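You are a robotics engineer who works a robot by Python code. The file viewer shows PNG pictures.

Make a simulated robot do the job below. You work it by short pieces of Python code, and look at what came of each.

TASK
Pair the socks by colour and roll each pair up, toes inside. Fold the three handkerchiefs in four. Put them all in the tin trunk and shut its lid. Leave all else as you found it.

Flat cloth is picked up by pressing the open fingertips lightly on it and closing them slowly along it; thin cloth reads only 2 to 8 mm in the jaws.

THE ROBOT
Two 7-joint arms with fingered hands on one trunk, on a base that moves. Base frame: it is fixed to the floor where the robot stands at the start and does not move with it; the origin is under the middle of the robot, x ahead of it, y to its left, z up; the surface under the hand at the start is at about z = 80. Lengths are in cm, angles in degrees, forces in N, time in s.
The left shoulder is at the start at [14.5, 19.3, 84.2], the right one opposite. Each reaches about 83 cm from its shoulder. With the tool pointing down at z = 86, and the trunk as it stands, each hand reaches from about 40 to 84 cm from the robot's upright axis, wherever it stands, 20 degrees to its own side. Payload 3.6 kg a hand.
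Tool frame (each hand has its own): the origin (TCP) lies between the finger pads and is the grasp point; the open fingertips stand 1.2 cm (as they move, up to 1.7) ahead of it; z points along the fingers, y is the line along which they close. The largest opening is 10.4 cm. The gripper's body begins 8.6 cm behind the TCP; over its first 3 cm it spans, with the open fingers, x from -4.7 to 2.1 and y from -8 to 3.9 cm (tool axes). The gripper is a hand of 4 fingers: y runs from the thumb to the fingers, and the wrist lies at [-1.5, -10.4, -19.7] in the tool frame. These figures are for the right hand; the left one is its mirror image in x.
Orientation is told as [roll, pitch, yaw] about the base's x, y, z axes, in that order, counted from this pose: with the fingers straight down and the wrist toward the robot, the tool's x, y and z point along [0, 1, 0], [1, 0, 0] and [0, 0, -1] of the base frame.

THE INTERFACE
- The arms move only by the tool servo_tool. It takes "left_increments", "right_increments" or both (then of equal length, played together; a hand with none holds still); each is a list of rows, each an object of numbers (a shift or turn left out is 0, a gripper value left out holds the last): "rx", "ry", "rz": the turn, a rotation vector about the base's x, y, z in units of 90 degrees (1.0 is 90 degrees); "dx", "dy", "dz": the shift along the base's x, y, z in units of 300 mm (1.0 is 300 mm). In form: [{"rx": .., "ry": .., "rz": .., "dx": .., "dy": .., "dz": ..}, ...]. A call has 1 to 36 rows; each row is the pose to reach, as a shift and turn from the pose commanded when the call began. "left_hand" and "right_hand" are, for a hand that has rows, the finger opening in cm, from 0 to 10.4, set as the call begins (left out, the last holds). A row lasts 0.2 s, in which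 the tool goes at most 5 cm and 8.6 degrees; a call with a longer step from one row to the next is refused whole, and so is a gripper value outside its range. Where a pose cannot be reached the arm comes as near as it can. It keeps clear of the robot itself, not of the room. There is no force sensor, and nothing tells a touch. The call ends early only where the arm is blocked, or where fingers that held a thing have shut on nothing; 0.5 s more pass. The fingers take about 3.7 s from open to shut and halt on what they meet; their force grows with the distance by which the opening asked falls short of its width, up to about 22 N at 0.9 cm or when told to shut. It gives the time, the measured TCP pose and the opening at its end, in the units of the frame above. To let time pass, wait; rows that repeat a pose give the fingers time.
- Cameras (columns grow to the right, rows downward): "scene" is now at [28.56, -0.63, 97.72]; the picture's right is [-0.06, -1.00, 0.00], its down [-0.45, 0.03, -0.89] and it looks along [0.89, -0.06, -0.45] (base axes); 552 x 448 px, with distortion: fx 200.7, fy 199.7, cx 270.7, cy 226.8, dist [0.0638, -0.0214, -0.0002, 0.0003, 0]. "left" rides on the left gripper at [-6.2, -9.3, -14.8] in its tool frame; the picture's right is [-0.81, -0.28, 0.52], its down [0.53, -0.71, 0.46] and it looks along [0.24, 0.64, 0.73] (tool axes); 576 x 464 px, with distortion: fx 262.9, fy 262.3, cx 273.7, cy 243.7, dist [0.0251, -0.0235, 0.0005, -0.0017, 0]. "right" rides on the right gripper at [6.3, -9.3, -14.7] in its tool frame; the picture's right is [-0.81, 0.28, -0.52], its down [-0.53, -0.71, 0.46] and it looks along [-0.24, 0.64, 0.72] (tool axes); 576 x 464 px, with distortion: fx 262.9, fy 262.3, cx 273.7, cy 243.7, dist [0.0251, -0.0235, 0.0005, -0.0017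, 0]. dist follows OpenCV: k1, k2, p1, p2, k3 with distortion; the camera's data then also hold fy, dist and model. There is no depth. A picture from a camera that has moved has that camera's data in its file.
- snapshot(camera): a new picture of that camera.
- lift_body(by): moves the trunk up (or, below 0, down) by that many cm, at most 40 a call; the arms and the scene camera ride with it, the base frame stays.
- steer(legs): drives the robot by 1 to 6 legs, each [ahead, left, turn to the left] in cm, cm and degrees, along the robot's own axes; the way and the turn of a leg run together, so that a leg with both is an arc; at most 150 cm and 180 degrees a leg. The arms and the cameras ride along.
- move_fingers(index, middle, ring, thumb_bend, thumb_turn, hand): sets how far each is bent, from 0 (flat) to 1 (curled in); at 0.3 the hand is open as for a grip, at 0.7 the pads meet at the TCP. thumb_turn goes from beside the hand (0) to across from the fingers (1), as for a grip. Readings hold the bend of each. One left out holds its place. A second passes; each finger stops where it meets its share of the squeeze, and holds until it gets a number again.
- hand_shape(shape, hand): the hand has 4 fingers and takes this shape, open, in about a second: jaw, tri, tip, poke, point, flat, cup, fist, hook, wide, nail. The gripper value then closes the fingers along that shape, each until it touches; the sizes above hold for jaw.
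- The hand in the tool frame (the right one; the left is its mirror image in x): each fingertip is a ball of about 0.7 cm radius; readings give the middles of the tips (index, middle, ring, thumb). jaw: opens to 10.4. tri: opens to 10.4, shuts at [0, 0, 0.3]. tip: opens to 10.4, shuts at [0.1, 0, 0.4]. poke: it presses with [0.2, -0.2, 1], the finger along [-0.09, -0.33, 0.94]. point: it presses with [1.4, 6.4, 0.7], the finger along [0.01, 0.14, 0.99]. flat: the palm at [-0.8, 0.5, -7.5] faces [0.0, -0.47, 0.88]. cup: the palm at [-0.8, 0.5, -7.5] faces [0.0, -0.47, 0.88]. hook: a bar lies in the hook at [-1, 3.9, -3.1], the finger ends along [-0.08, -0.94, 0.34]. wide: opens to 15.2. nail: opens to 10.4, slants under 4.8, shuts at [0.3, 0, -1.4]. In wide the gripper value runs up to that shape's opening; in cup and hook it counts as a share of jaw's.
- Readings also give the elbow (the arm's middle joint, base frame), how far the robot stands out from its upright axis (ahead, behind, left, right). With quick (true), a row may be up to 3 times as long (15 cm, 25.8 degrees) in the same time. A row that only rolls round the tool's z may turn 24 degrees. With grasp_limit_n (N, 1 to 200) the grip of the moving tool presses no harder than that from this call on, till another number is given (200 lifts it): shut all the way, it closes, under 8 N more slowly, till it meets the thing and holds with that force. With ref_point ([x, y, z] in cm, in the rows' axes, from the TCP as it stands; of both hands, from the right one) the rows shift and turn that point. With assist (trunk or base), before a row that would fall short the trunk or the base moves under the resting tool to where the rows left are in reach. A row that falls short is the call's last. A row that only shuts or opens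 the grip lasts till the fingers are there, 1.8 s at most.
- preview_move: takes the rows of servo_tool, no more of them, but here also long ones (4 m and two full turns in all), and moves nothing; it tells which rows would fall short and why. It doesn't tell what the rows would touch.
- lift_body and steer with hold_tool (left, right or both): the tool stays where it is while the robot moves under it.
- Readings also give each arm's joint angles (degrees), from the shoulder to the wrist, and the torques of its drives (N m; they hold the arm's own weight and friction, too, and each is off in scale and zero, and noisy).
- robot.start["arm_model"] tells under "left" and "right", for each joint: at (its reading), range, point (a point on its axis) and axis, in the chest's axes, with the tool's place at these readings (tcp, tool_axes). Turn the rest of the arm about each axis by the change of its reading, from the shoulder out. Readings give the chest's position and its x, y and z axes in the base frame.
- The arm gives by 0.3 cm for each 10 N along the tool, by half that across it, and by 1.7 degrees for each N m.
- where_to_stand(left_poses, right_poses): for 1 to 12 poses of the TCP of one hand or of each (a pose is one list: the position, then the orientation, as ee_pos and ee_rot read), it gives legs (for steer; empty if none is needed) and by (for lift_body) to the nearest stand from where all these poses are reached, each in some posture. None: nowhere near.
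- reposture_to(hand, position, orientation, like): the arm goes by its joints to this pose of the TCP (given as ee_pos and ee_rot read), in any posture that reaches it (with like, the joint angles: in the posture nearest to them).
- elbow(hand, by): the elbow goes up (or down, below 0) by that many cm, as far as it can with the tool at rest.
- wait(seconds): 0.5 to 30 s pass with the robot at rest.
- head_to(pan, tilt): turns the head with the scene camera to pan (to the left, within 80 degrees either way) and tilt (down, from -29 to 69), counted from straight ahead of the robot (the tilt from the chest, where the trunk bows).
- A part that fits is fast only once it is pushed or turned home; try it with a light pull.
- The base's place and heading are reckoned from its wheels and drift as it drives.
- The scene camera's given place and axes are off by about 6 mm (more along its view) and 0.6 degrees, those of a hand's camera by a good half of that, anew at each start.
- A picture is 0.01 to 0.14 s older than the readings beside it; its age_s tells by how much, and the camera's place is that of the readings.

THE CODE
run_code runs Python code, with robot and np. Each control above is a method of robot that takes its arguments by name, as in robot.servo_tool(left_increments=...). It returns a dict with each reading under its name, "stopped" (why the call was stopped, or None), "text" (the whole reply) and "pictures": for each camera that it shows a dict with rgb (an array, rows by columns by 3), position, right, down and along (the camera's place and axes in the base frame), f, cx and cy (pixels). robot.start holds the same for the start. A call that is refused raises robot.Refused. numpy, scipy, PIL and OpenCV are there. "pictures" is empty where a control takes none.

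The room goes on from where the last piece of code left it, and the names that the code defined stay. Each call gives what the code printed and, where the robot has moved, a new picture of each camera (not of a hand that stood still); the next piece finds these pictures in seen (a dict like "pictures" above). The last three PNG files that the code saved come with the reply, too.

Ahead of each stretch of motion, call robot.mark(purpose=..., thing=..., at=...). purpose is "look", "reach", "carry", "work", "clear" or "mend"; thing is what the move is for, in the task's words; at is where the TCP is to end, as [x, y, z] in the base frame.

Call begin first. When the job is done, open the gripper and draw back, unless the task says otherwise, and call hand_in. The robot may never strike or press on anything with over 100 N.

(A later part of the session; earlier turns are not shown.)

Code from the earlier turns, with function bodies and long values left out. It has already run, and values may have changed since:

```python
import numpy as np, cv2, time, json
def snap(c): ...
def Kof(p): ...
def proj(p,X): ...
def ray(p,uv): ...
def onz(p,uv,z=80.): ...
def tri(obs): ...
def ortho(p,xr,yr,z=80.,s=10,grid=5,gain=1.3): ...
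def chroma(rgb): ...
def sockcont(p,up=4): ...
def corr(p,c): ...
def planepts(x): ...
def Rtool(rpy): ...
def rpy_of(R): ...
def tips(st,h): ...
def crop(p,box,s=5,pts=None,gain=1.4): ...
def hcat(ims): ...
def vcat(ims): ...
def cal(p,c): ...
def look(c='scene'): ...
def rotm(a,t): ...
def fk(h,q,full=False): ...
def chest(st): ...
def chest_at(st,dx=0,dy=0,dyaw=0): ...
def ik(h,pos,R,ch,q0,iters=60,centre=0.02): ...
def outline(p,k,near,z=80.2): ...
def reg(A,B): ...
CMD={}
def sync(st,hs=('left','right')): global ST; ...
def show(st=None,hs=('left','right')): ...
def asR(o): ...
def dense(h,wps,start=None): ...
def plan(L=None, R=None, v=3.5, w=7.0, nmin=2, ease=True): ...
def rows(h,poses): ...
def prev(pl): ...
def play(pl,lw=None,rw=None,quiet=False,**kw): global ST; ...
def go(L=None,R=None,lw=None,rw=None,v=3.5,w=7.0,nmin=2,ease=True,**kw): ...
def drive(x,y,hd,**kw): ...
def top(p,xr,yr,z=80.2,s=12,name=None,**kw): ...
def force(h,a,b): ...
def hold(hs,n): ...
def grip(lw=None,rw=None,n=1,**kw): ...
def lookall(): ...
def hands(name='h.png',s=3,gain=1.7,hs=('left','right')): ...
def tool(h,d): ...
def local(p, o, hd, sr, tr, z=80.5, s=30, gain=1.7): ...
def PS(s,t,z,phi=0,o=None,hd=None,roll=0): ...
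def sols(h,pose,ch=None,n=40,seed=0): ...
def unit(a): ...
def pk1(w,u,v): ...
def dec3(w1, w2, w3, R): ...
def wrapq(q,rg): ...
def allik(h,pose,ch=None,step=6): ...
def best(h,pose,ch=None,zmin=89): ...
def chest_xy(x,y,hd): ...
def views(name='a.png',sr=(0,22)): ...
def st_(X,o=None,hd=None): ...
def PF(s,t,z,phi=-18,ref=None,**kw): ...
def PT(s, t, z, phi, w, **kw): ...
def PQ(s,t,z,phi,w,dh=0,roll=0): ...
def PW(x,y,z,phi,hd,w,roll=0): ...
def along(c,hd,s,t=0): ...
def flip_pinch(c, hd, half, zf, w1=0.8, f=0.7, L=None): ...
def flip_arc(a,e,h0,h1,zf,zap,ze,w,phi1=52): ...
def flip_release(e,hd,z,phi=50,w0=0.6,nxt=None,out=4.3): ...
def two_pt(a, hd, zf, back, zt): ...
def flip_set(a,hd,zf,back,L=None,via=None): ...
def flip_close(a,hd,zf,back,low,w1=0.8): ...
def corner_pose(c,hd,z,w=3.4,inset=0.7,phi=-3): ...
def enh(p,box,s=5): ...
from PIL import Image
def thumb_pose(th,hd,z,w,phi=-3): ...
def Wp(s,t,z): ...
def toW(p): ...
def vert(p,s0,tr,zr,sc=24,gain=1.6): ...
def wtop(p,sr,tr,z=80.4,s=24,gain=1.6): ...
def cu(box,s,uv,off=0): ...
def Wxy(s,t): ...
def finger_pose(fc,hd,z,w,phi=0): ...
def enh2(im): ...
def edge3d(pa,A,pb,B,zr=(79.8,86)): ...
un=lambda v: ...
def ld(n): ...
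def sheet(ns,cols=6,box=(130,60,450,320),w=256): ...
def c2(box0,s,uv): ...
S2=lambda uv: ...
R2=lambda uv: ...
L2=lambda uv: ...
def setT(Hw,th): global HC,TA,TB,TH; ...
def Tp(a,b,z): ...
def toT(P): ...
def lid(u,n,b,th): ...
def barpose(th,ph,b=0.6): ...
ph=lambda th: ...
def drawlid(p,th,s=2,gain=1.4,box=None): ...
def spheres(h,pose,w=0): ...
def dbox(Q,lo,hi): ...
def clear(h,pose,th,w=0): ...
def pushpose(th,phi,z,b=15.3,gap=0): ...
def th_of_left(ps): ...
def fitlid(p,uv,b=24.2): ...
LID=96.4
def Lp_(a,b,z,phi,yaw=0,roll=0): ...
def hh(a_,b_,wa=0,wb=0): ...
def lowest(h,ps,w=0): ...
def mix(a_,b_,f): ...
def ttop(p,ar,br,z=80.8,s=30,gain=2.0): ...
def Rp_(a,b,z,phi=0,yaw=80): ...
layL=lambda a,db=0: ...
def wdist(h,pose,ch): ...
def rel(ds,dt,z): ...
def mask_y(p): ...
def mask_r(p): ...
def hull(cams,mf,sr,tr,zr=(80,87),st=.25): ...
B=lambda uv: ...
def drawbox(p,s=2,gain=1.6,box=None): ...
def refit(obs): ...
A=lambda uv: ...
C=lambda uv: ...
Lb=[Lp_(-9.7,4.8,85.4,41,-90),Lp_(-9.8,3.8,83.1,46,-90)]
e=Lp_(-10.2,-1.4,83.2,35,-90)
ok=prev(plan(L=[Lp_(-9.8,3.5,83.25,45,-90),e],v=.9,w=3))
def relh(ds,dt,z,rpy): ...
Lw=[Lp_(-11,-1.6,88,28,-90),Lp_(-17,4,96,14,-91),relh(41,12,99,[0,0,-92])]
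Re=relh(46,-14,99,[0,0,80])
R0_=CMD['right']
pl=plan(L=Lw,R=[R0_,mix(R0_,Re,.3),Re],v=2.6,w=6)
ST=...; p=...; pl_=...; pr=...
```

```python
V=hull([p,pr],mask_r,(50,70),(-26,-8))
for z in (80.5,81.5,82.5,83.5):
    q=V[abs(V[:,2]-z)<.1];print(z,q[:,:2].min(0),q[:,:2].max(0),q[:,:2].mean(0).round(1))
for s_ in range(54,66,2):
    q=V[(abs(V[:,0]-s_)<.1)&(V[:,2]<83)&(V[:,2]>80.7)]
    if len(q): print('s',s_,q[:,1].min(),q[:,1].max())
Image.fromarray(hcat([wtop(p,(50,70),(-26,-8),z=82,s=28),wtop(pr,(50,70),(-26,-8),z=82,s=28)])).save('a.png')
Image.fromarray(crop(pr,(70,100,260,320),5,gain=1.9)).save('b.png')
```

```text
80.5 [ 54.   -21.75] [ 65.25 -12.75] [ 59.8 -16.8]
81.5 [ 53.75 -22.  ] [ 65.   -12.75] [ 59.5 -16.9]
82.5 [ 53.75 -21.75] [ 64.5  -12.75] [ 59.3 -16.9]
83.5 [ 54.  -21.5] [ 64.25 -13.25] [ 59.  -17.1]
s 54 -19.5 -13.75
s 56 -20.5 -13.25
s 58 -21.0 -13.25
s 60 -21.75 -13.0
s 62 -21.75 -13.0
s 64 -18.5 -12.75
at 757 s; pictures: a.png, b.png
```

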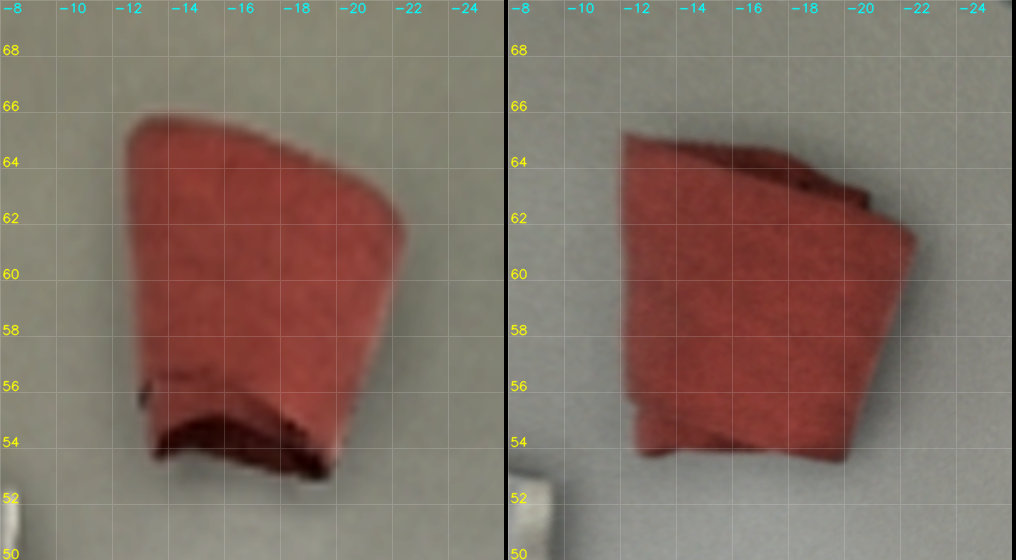

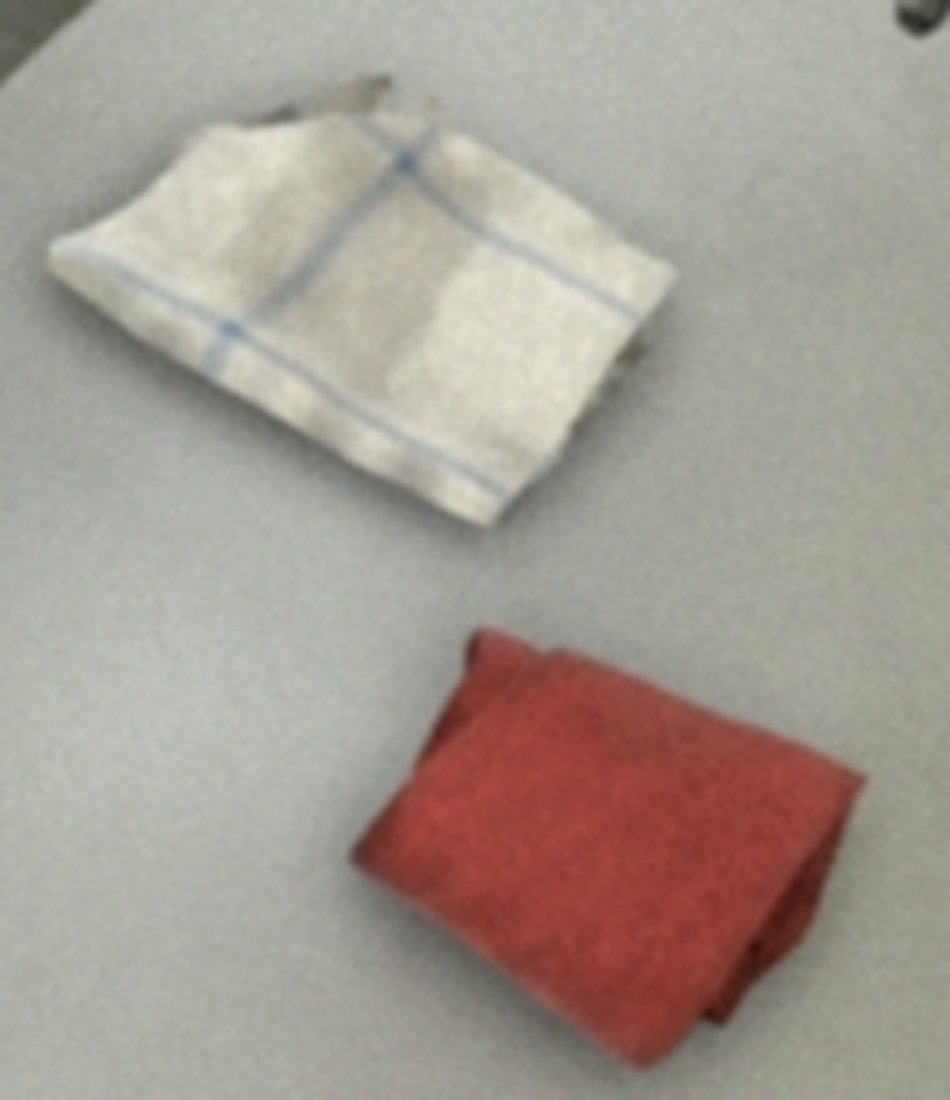

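```python
RB=Rtool([0,0.2,-91.2]);PB=Wp(46.3,-7.15,80.97)
RY=Rtool([0,0,88.5]);PY=Wp(58.6,-16.85,81.5)
pl=plan(L=[(Wp(47.2,-6.6,88),Rtool([0,0,-90.5])),(PB+[0,0,2],RB),(PB,RB)],R=[(PY+[0,0,8],RY),(PY+[0,0,2.4],RY),(PY,RY)],v=2.0,w=5)
cl=[hh(a_,b_,5,10.4) for a_,b_ in zip(pl['left'],pl['right'])];print(cl)
if prev(pl) and min(cl)>3:
    robot.mark(purpose='reach',thing='white handkerchief and red sock roll',at=PB.round(1).tolist())
    play(pl,rw=10.4)
    p=look('scene');pr=look('right');pl_=look('left')
    print([toW(x).round(2) for x in tips(ST,'left')])
    Image.fromarray(crop(pl_,(170,190,460,464),3,gain=1.7,pts=tips(ST,'left'))).save('a.png')
    Image.fromarray(crop(pr,(30,30,420,440),2,gain=1.8,pts=tips(ST,'right'))).save('b.png')
    Image.fromarray(crop(p,(160,150,350,310),5,gain=1.6)).save('c.png')
```

```text
[13.6, 12.1, 10.2, 8.5, 7.3, 6.6, 6.4, 6.5, 6.5, 6.7, 7.0, 7.2, 7.2, 7.2, 7.2]
15 rows: every row is in reach
left fingertips at the last pose, as now bent (base frame): [[46.1, -5.9, 80.6], [47.8, -6.1, 80.6], [49.5, -6.1, 81.0], [46.8, 0.3, 80.7]]
right fingertips at the last pose, as now bent (base frame): [[59.5, -5.4, 81.2], [61.2, -5.5, 81.1], [62.9, -5.5, 81.5], [59.7, -17.3, 81.3]]
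t 760.2 stopped None base [17.25, -10.58, 5.6] chest [22.32, -10.17, 118.25] out [48.0, 26.0, 49.0, 45.0]
left [46.75, -2.89, 81.26] [0.2, 0.3, -91.1] cmd [46.76 -2.84 80.97] w 4.7 q [69.5, 51.3, -71.7, 129.7, 70.8, -58.6, -28.0] el [35.2, 33.1, 101.8]
   tips [[46.07, -5.93, 80.82], [47.79, -6.16, 80.82], [49.48, -6.14, 81.24], [46.84, 0.43, 80.95]] tq [6.08, 4.09, 3.23, 1.37, -0.25, 0.0, -0.12]
right [59.88, -11.3, 81.43] [0.1, 0.0, 88.5] cmd [ 59.91 -11.37  81.5 ] w 9.93 q [67.5, 40.2, -56.4, 109.5, 72.6, -65.5, -30.3] el [45.1, -45.7, 98.8]
   tips [[59.39, -5.4, 81.1], [61.12, -5.47, 81.04], [62.82, -5.47, 81.42], [59.72, -17.31, 81.24]] tq [12.06, 1.4, 5.87, 4.17, 0.3, 0.62, 0.02]
[array([ 45.33, -10.16,  80.82]), array([ 47.02, -10.55,  80.82]), array([ 48.7 , -10.69,  81.24]), array([46.68, -3.9 , 80.95])]
at 760 s; pictures: scene, right, left, a.png, b.png, c.png
```

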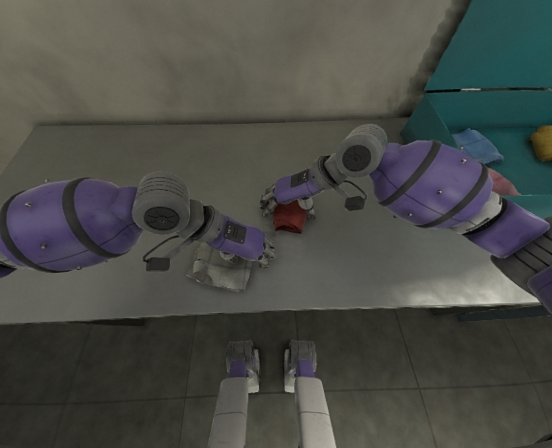

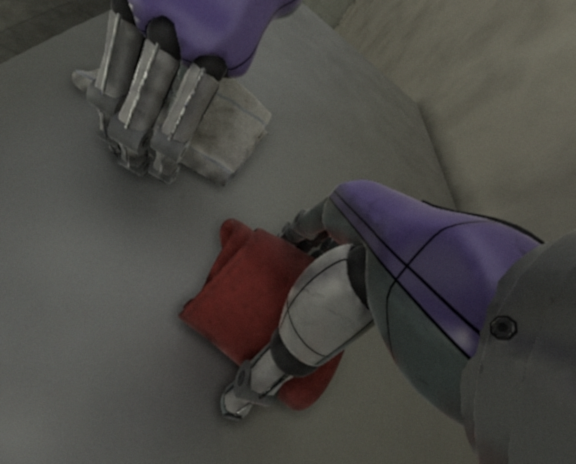

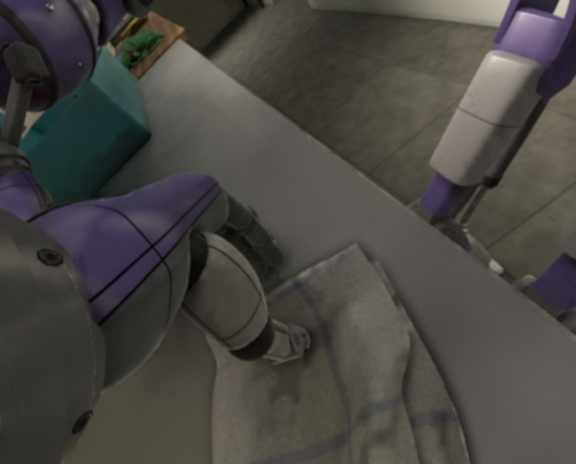

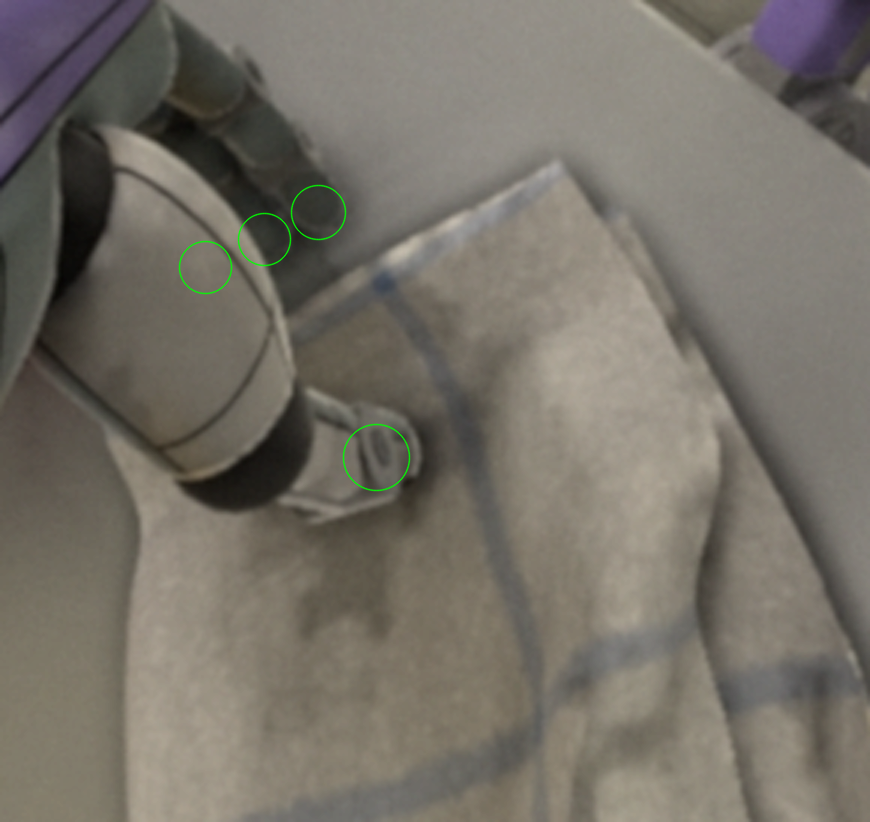

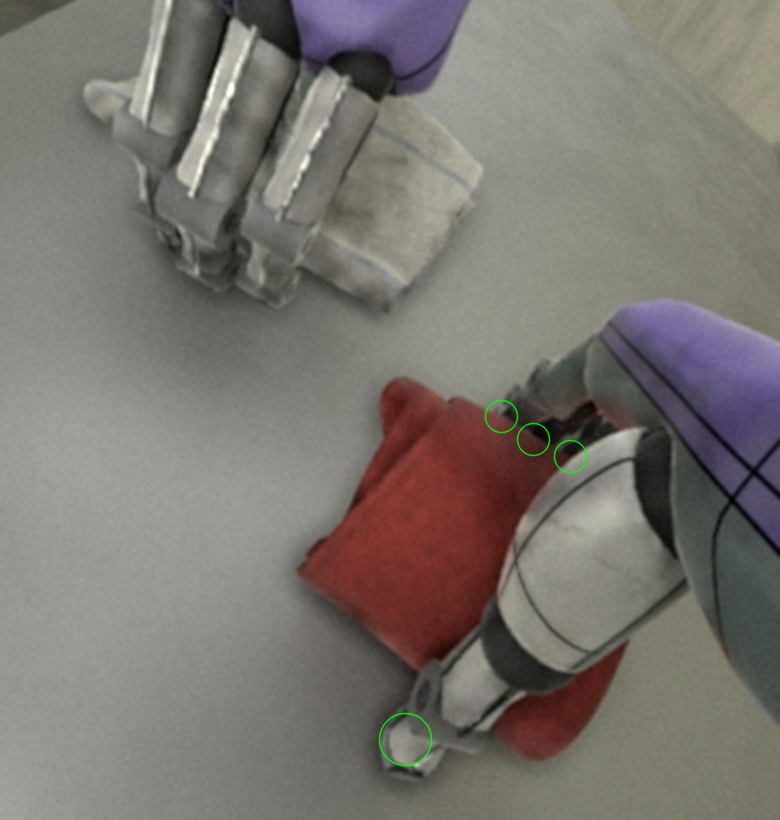

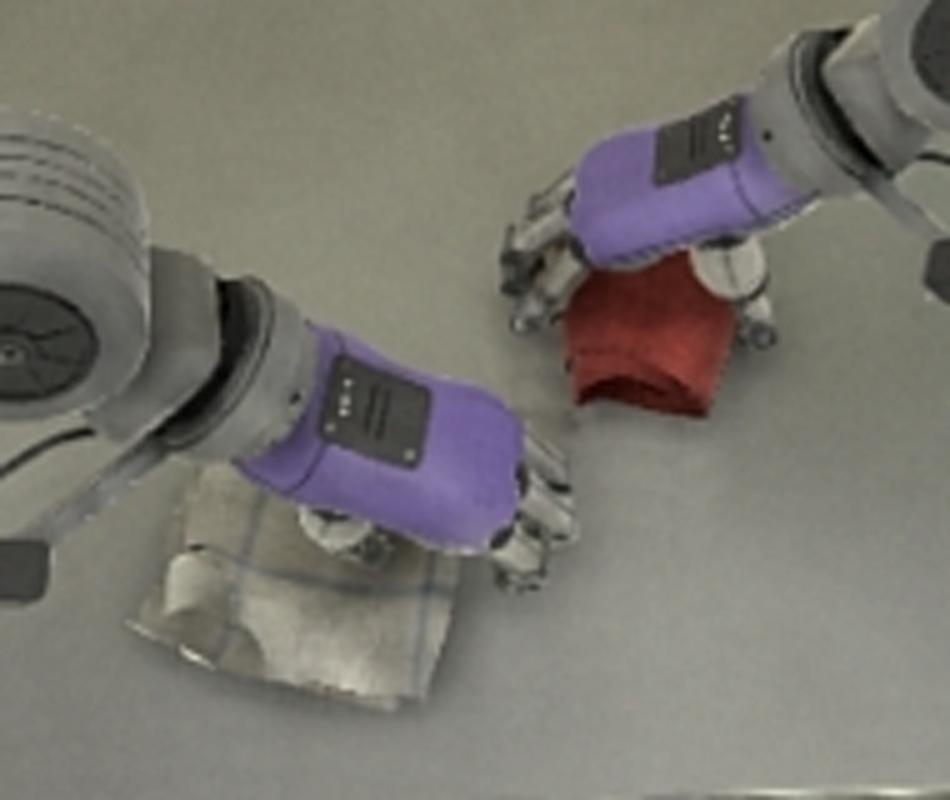

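```python
P0=CMD['left'][0].copy();P=Wp(46.55,-5.0,80.98);RB2=Rtool([0,1.0,-91.2])
robot.mark(purpose='reach',thing='white handkerchief and red sock roll',at=P.round(1).tolist())
fr=[.04,.14,.26,.38,.5,.62,.74,.86,.96,1,1,1,1]
play({'left':[(P0+(P-P0)*f,RB2) for f in fr],'right':[CMD['right']]*len(fr)},lw=0,rw=4.2,grasp_limit_n=10)
p=look('scene');pr=look('right');pl_=look('left')
print([toW(x).round(2) for x in tips(ST,'left')])
Image.fromarray(crop(pl_,(170,190,500,464),3,gain=1.7,pts=tips(ST,'left'))).save('a.png')
Image.fromarray(crop(pr,(30,30,420,440),2,gain=1.8,pts=tips(ST,'right'))).save('b.png')
Image.fromarray(crop(p,(160,150,350,310),5,gain=1.6)).save('c.png')
```

```text
t 763.4 stopped None base [17.25, -10.58, 5.6] chest [22.33, -10.18, 118.24] out [48.0, 26.0, 50.0, 45.0]
left [46.83, -0.78, 81.34] [0.3, 0.8, -91.1] cmd [46.81 -0.68 80.98] w 0.0 q [69.3, 55.1, -70.9, 130.0, 73.6, -57.8, -31.6] el [34.0, 34.4, 102.9]
   tips [[46.09, -0.99, 80.94], [47.94, -1.09, 80.83], [49.67, -0.8, 81.27], [47.01, 0.47, 80.99]] tq [5.7, 4.41, 2.82, 0.48, -0.31, -0.45, -0.1]
right [59.88, -11.31, 81.5] [0.1, 0.0, 88.5] cmd [ 59.91 -11.37  81.5 ] w 3.02 q [67.5, 40.3, -56.4, 109.6, 72.6, -65.5, -30.2] el [45.1, -45.7, 98.8]
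   tips [[59.37, -9.08, 81.1], [61.07, -9.17, 81.02], [62.74, -9.72, 81.38], [59.85, -13.81, 81.26]] tq [12.1, 1.89, 5.68, 3.97, 0.31, 0.47, 0.0]
[array([45.8 , -5.24, 80.94]), array([47.63, -5.52, 80.83]), array([49.38, -5.39, 81.27]), array([46.85, -3.87, 80.99])]
at 764 s; pictures: scene, right, left, a.png, b.png, c.png
```

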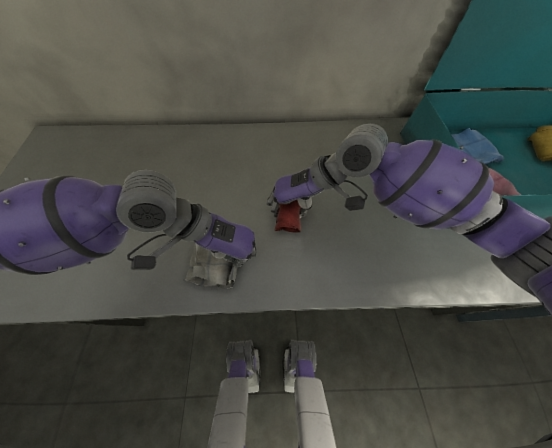

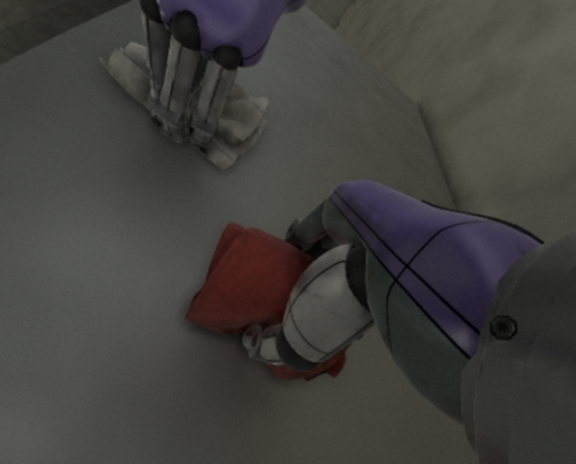

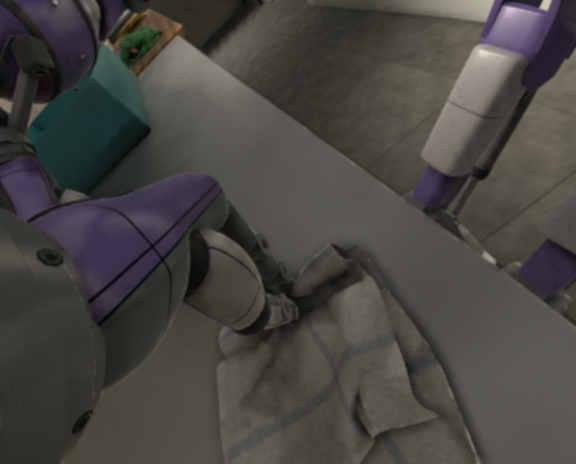

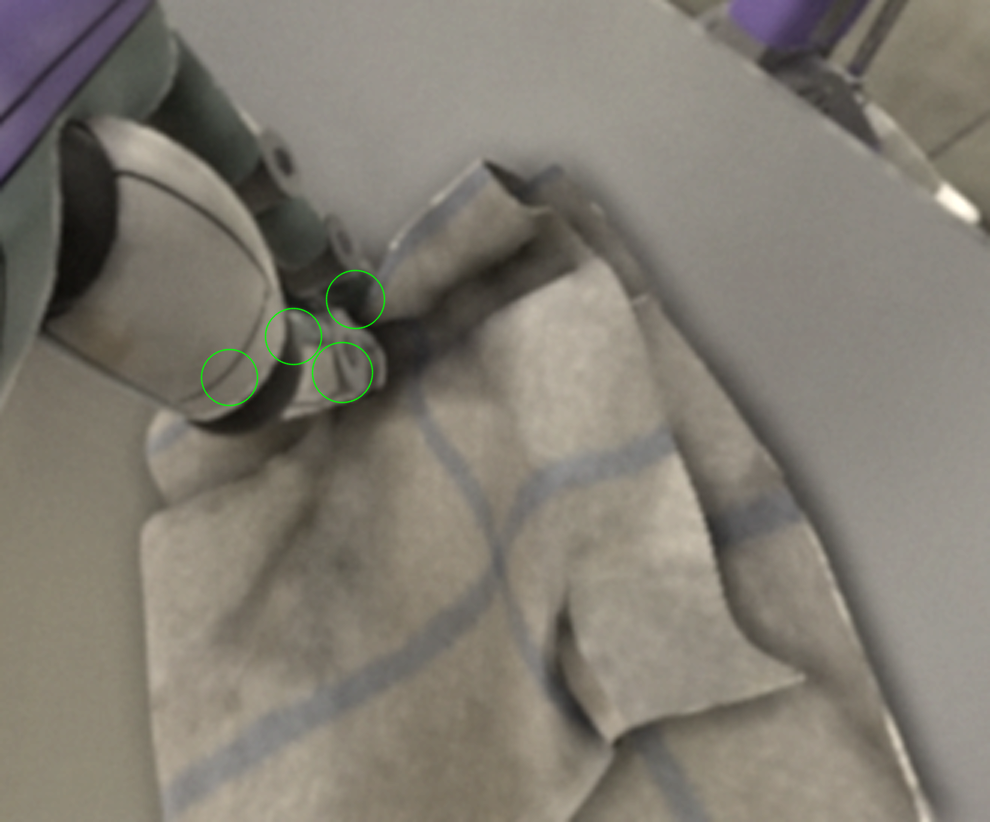

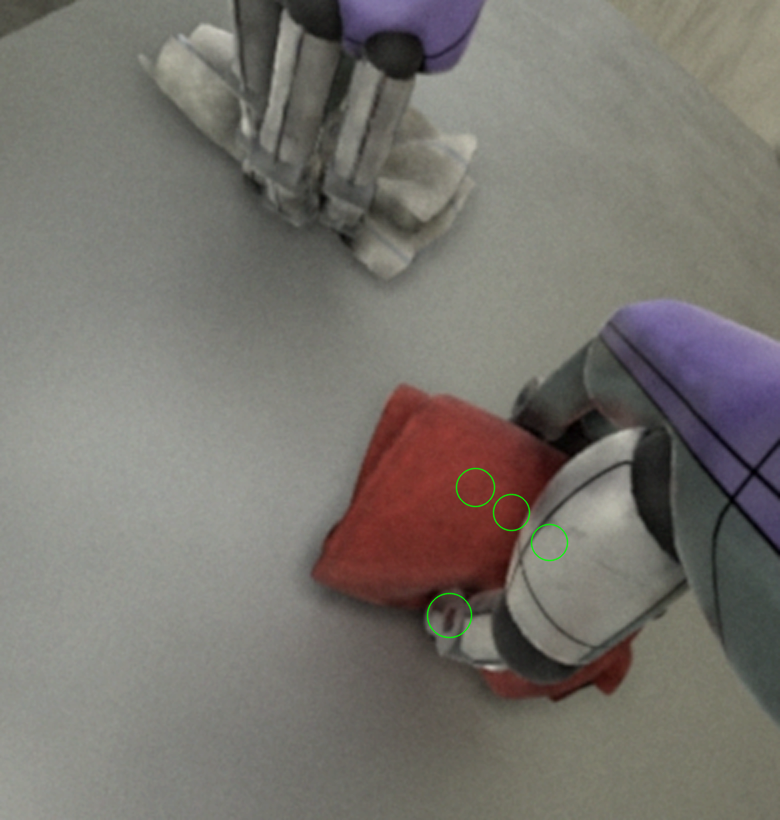

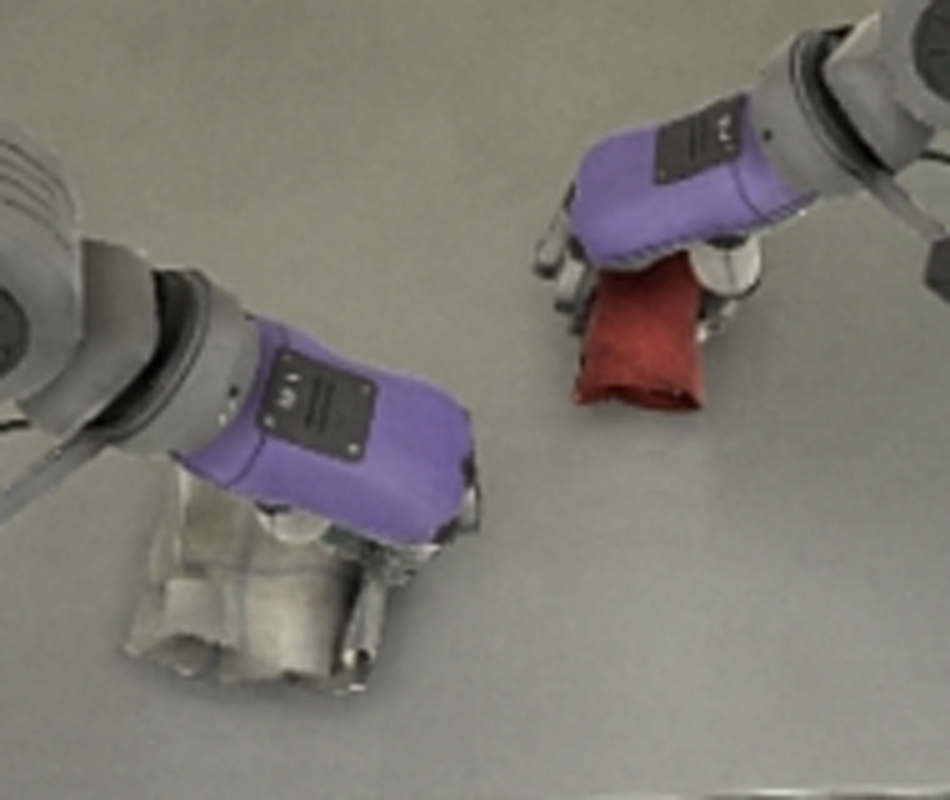

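```python
robot.mark(purpose='carry',thing='white handkerchief and red sock roll',at=Wp(46.9,-3.6,86).round(1).tolist())
go(L=[(Wp(46.9,-3.6,86),RB2)],R=[(PY+[0,0,5],RY)],v=1.0)
p=look('scene');pr=look('right');pl_=look('left')
Image.fromarray(crop(pl_,(170,190,500,464),3,gain=1.7)).save('a.png')
Image.fromarray(crop(pr,(30,30,420,440),2,gain=1.8)).save('b.png')
Image.fromarray(crop(p,(160,150,350,310),5,gain=1.6)).save('c.png')
```

```text
t 765.8 stopped None base [17.25, -10.58, 5.6] chest [22.38, -10.16, 118.24] out [48.0, 26.0, 52.0, 46.0]
left [47.09, 0.76, 86.03] [0.2, 0.9, -91.1] cmd [47.03  0.75 86.  ] w 0.0 q [73.7, 58.8, -66.5, 134.2, 81.3, -61.7, -30.7] el [33.9, 35.7, 105.3]
   tips [[46.35, 0.55, 85.63], [48.2, 0.45, 85.52], [49.93, 0.74, 85.95], [47.27, 2.01, 85.68]] tq [7.27, 3.18, 5.21, 1.2, 0.46, 0.25, -0.01]
right [59.88, -11.36, 86.49] [0.1, 0.1, 88.5] cmd [ 59.91 -11.37  86.5 ] w 2.23 q [71.8, 41.1, -53.8, 114.1, 75.7, -70.7, -25.5] el [46.3, -46.0, 100.5]
   tips [[59.28, -9.65, 86.09], [60.99, -9.64, 86.03], [62.63, -10.19, 86.33], [59.75, -13.59, 86.19]] tq [12.79, 2.07, 5.88, 3.36, 0.36, 0.61, -0.02]
at 766 s; pictures: scene, right, left, a.png, b.png, c.png
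```

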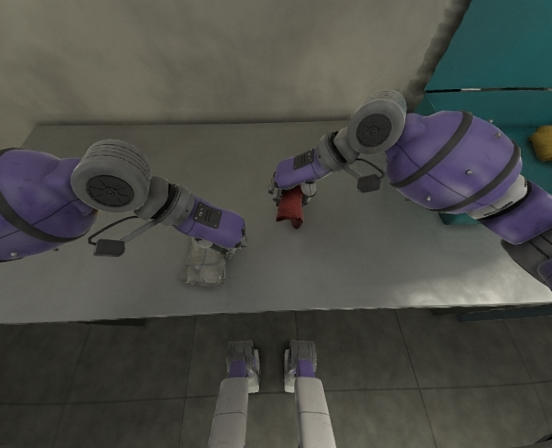

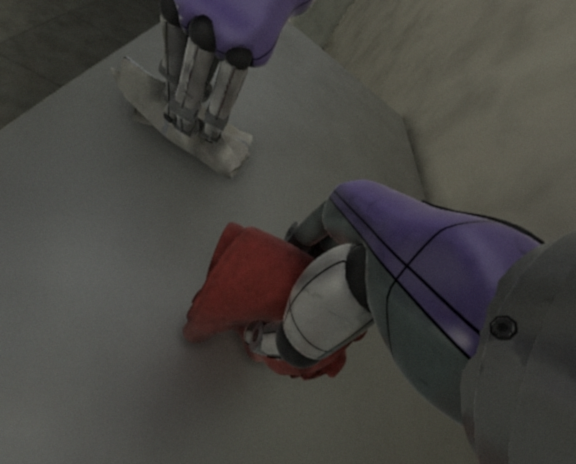

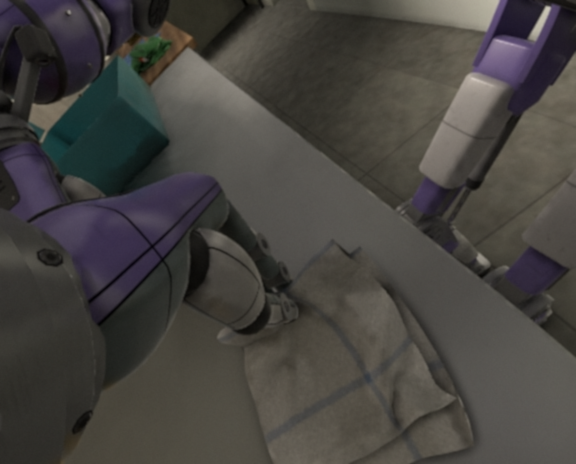

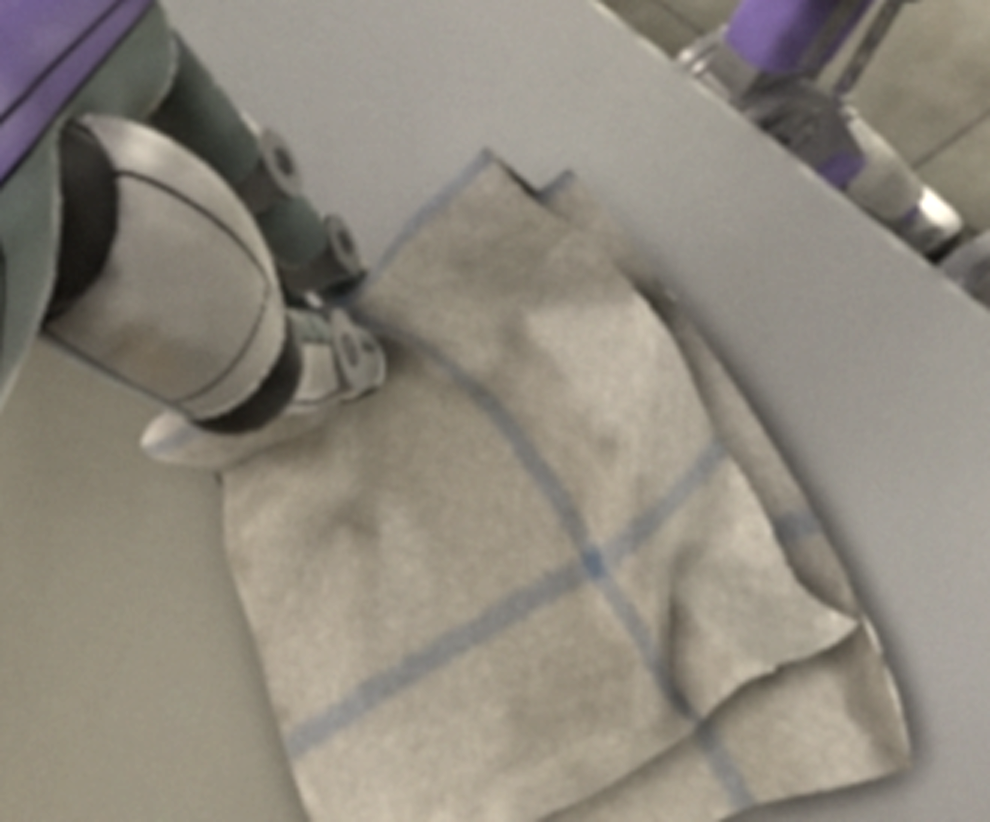

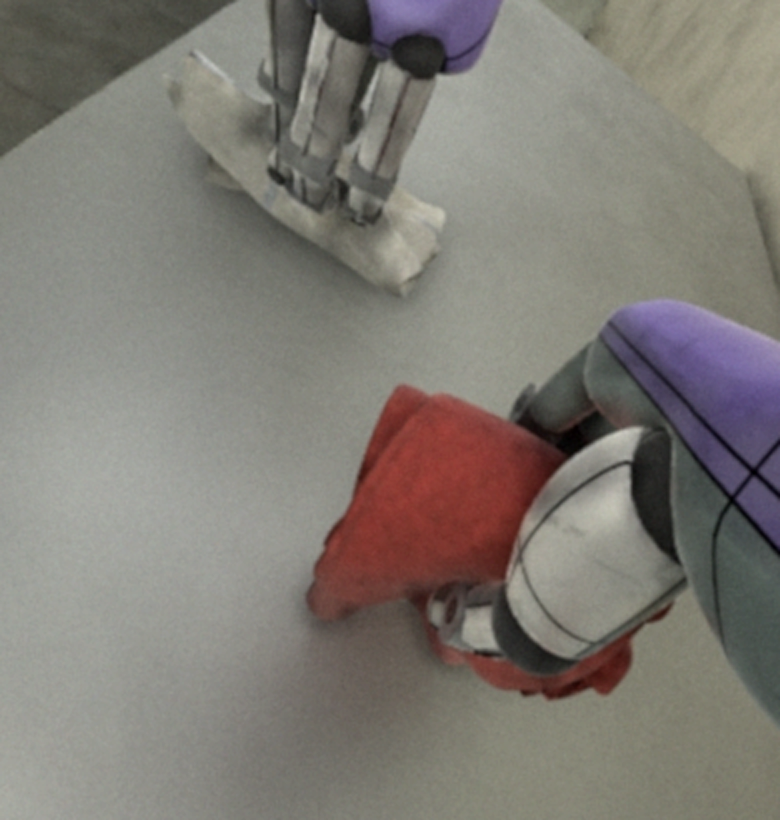

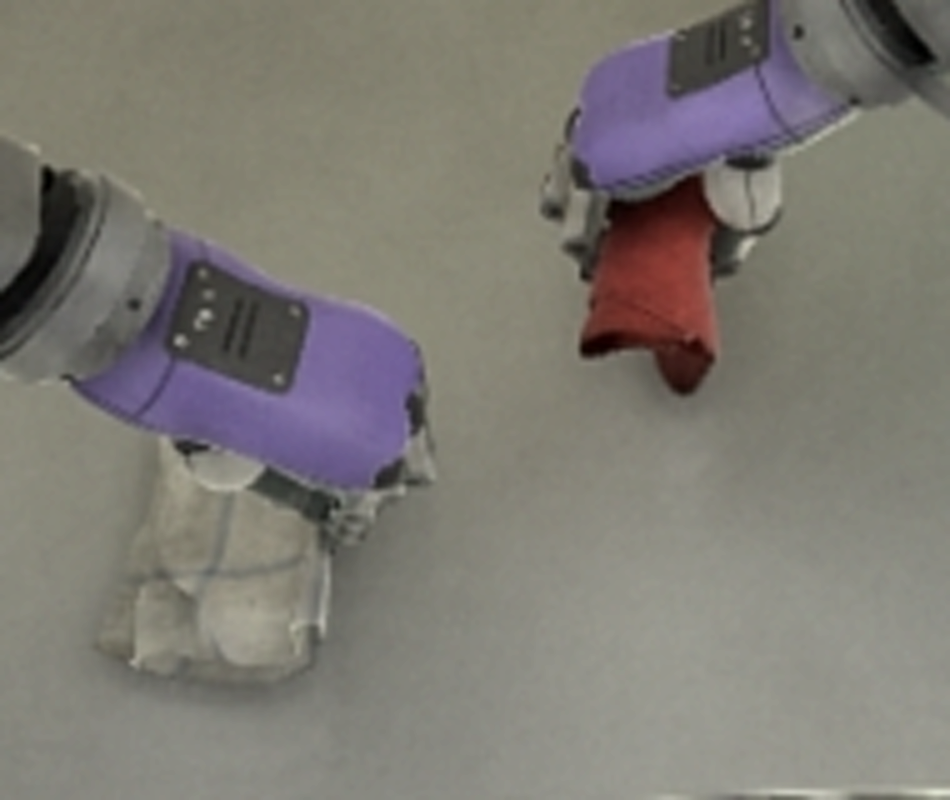

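```python
Lw=[(Wp(47.5,-1.0,90.5),Rtool([0,2,-90])),(Wp(53,3,100),Rtool([0,3,-84])),relh(45,17,108.5,[0,3,-82])]
Rw=[(PY+[0,0,9],RY),(Wp(61.5,-20,97),RY),relh(48,-16,102,[0,0,83])]
pl=plan(L=Lw,R=Rw,v=1.6,w=4)
if prev(pl):
    robot.mark(purpose='carry',thing='white handkerchief and red sock roll',at=Lw[-1][0].round(1).tolist())
    play(pl)
    p=look('scene');pr=look('right');pl_=look('left')
    Image.fromarray(crop(pl_,(170,190,460,464),3,gain=1.8)).save('a.png')
    Image.fromarray(crop(pr,(100,0,420,440),2,gain=1.8)).save('b.png')
    Image.fromarray(crop(p,(80,20,440,260),3,gain=1.6)).save('c.png')
```

```text
21 rows: every row is in reach
left fingertips at the last pose, as now bent (base frame): [[59.7, 10.4, 108.1], [61.5, 10.7, 108.0], [63.1, 11.5, 108.5], [60.2, 11.9, 108.2]]
right fingertips at the last pose, as now bent (base frame): [[66.0, -20.1, 101.6], [67.7, -20.1, 101.6], [69.3, -20.6, 101.9], [66.4, -24.0, 101.7]]
t 771.0 stopped None base [17.25, -10.58, 5.6] chest [22.36, -10.16, 118.25] out [54.0, 26.0, 51.0, 49.0]
left [60.34, 10.74, 108.46] [0.1, 2.9, -76.6] cmd [ 60.38  10.73 108.5 ] w 0.0 q [104.1, 55.4, -50.2, 106.8, 108.4, -89.8, -28.7] el [39.3, 35.3, 114.5]
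   tips [[59.67, 10.36, 108.06], [61.48, 10.73, 107.94], [63.09, 11.43, 108.38], [60.19, 12.01, 108.15]] tq [10.52, 2.09, 6.47, 0.12, 0.45, 0.39, 0.0]
right [66.61, -21.81, 101.95] [0.1, 0.0, 88.5] cmd [ 66.58 -21.82 102.  ] w 2.21 q [88.9, 48.6, -41.4, 102.2, 98.7, -89.1, -35.3] el [48.4, -49.2, 108.6]
   tips [[66.01, -20.1, 101.55], [67.72, -20.09, 101.49], [69.36, -20.64, 101.8], [66.48, -24.04, 101.65]] tq [14.95, 2.16, 6.22, 1.91, 0.39, 0.48, 0.09]
at 771 s; pictures: scene, right, left, a.png, b.png, c.png
```

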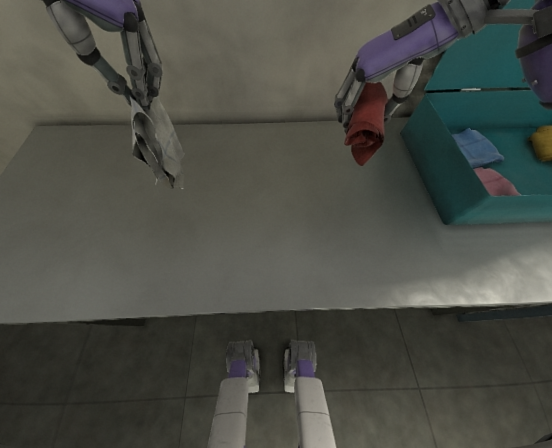

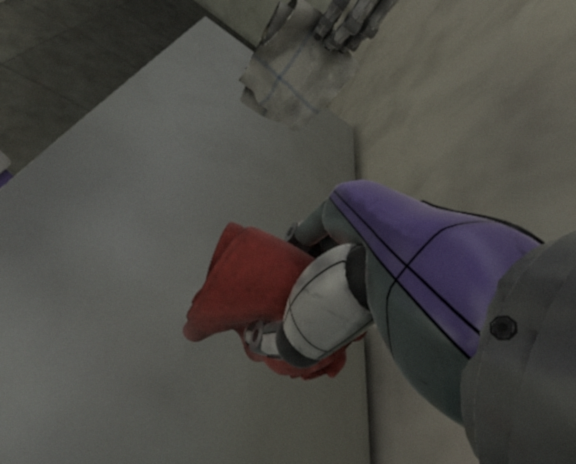

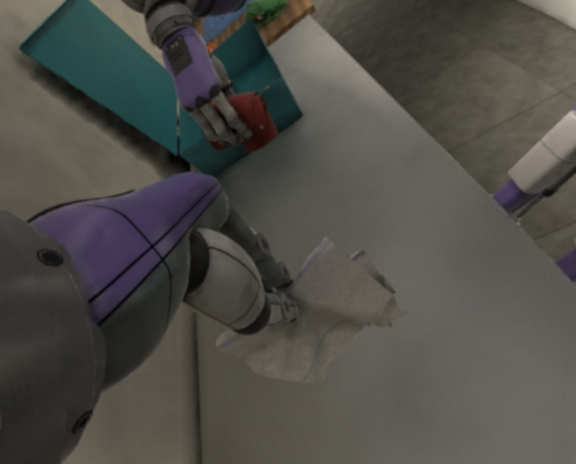

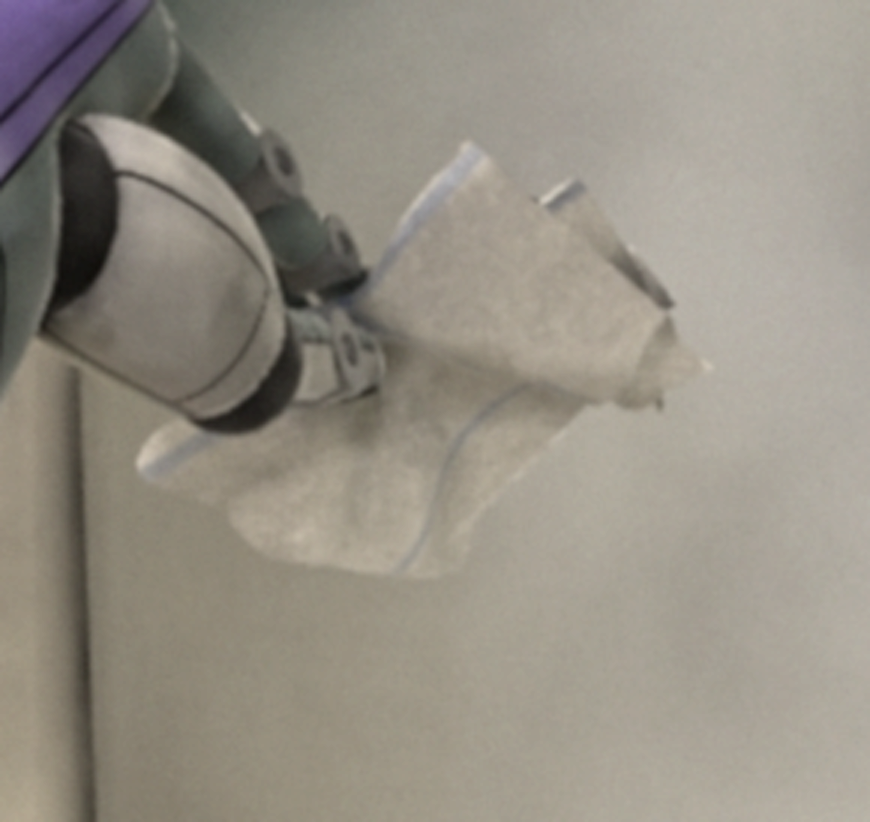

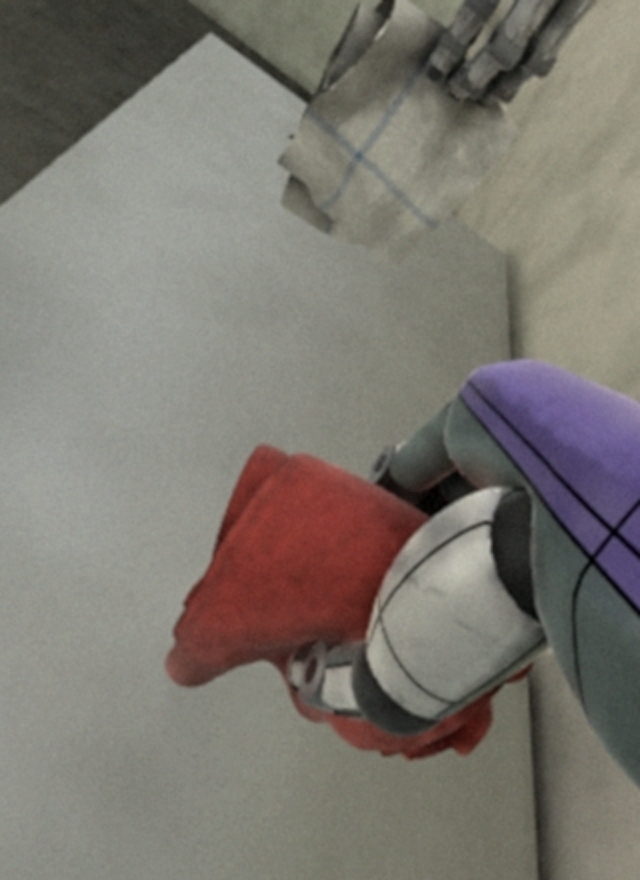

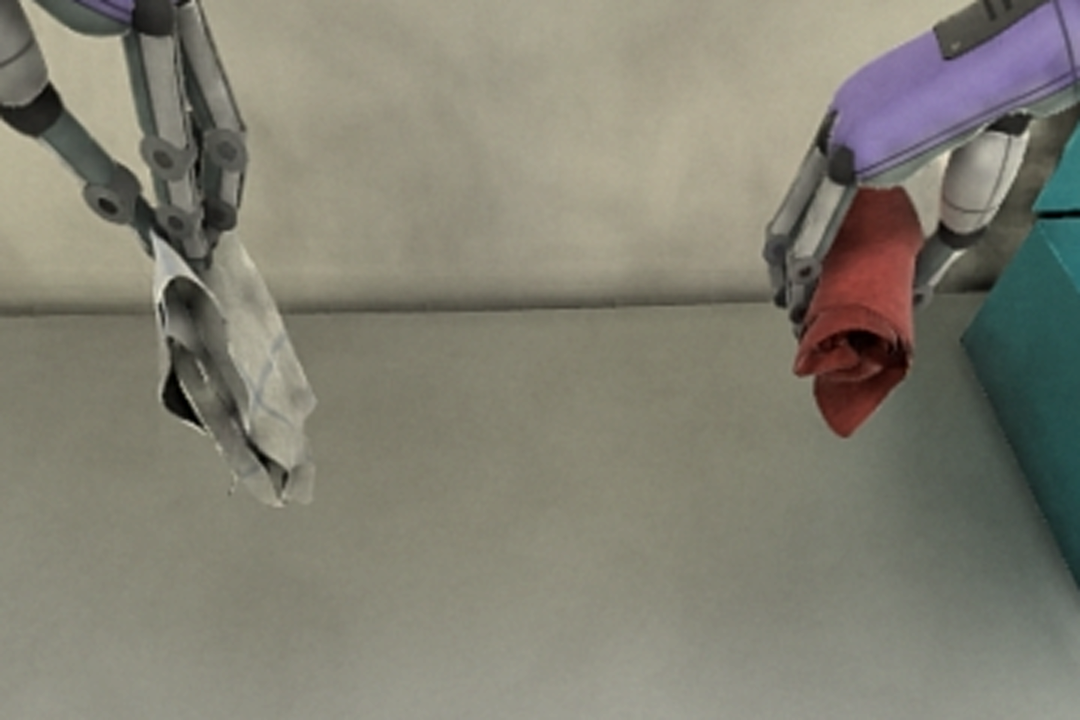

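```python
B=lambda uv:(pr,cu((100,0),2,uv));C=lambda uv:(p,cu((80,20),3,uv));A=lambda uv:(pl_,cu((170,190),3,uv))
P0,R0l=CMD['left']
for nm,obs in dict(inner=[B((282,205)),C((283,503))],Fnear=[B((278,160)),C((285,470))],cross=[B((358,156)),C((258,402))],Tnear=[A((710,367)),C((231,490))]).items():
    X,e=tri(obs);print(nm,toW(X).round(1),((X-P0)@R0l).round(1),e)
X,e=tri([(p,cu((80,20),3,(845,437))),(pl_,(256,151))]);print('flap',toW(X).round(1),e)
for bs,bt,hd in [(17,-70,-8),(18,-70,-12),(17,-72,-12),(16,-72,-15)]:
    b=Wp(bs,bt,0);ch=chest_xy(b[0],b[1],5.3+hd);out=[]
    for nm,h,ps in [('FM','left',layL(-25.5,-18)),('roll','right',[Rp_(-25,-17,82,0,0),Rp_(-23,-17,98,0,0),Rp_(-26,-15,82,0,85)])]:
        r_=[best(h,q,ch) for q in ps];out.append((nm,[None if o is None else round(o[2]) for o in r_],round(max(wdist(h,q,ch) for q in ps),1)))
    print(bs,bt,hd,out)
print([clear('left',q,LID,3) for q in layL(-25.5,-18)],clear('right',Rp_(-25,-17,82,0,0),LID,8.5),clear('right',Rp_(-25.5,-17,82,4,0),LID,8.5))
```

```text
inner [56.3  5.5 94.8] [-4.7 -0.3 13.8] [0.28 0.28]
Fnear [55.   3.2 98.8] [-6.3  1.5  9.6] [0.58 0.58]
cross [ 59.1   5.  100.8] [-2.   0.2  7.7] [0.2 0.2]
Tnear [54.2  6.4 98.8] [-6.7 -1.8  9.9] [0.2 0.2]
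flap [ 65.6 -33.   92.5] [1.21 1.21]
17 -70 -8 [('FM', [57, 43, 29, None, None], np.float64(61.5)), ('roll', [55, 47, 52], np.float64(49.6))]
18 -70 -12 [('FM', [58, 49, 35, 10, 1], np.float64(59.6)), ('roll', [56, 49, 50], np.float64(49.9))]
17 -72 -12 [('FM', [56, 50, 38, 14, 7], np.float64(58.8)), ('roll', [56, 48, 50], np.float64(50.3))]
16 -72 -15 [('FM', [58, 53, 42, 18, 12], np.float64(58.4)), ('roll', [57, 47, 48], np.float64(52.2))]
[{'lid': 21.1, 'i': 14, 'box': 7.7, 'j': 0, 'wall': 25.5}, {'lid': 20.9, 'i': 14, 'box': 7.3, 'j': 3, 'wall': 25.5}, {'lid': 20.6, 'i': 14, 'box': 7.0, 'j': 6, 'wall': 25.5}, {'lid': 20.1, 'i': 14, 'box': 3.1, 'j': 12, 'wall': 25.5}, {'lid': 20.1, 'i': 14, 'box': -0.1, 'j': 10, 'wall': 25.5}] {'lid': 20.7, 'i': 3, 'box': 1.9, 'j': 11, 'wall': 25.9} {'lid': 21.1, 'i': 5, 'box': 1.9, 'j': 11, 'wall': 26.2}
at 771 s; pictures: none, as the robot has not moved
```

```python
b=Wp(19,-73.5,0);ch=chest_xy(b[0],b[1],5.3-15)
ps=layL(-25.5,-17);print([None if o is None else round(o[2]) for o in [best('left',q,ch) for q in ps]],[round(wdist('left',q,ch),1) for q in ps])
robot.mark(purpose='carry',thing='white handkerchief and red sock roll',at=Tp(-25.5,3,97).round(1).tolist())
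drive(b[0],b[1],5.3-15)
r=robot.head_to(pan=10,tilt=60);ST=r
p=look('scene');pr=look('right');pl_=look('left')
Image.fromarray(drawbox(p)).save('a.png');Image.fromarray(drawbox(pr,gain=1.9)).save('b.png');Image.fromarray(drawbox(pl_,gain=1.9)).save('c.png')
```

```text
[56, 49, 46, 26, 22] [np.float64(37.4), np.float64(40.8), np.float64(45.1), np.float64(53.1), np.float64(54.6)]
t 785.9 stopped None base [26.03, -72.48, -9.3] chest [31.26, -73.29, 118.25] out [54.0, 26.0, 51.0, 49.0]
left [73.36, -62.85, 108.49] [0.2, 2.9, -91.5] cmd [ 73.36 -62.85 108.49] w 0.0 q [104.1, 55.4, -50.2, 106.7, 108.4, -89.9, -28.7] el [59.3, -33.7, 114.5]
   tips [[72.62, -63.04, 108.09], [74.46, -63.15, 107.97], [76.2, -62.89, 108.41], [73.54, -61.59, 108.18]] tq [9.97, 2.09, 6.36, -0.13, 0.51, 0.35, 0.01]
right [71.03, -95.89, 101.99] [0.1, 0.1, 73.6] cmd [ 71.03 -95.89 101.99] w 2.21 q [89.0, 48.5, -41.4, 102.2, 98.7, -89.2, -35.2] el [46.4, -117.7, 108.6]
   tips [[70.89, -94.09, 101.59], [72.55, -94.51, 101.53], [73.99, -95.47, 101.83], [70.38, -98.03, 101.74]] tq [14.96, 2.18, 6.3, 1.74, 0.46, 0.49, 0.05]
at 787 s; pictures: scene, right, left, a.png, b.png, c.png
```

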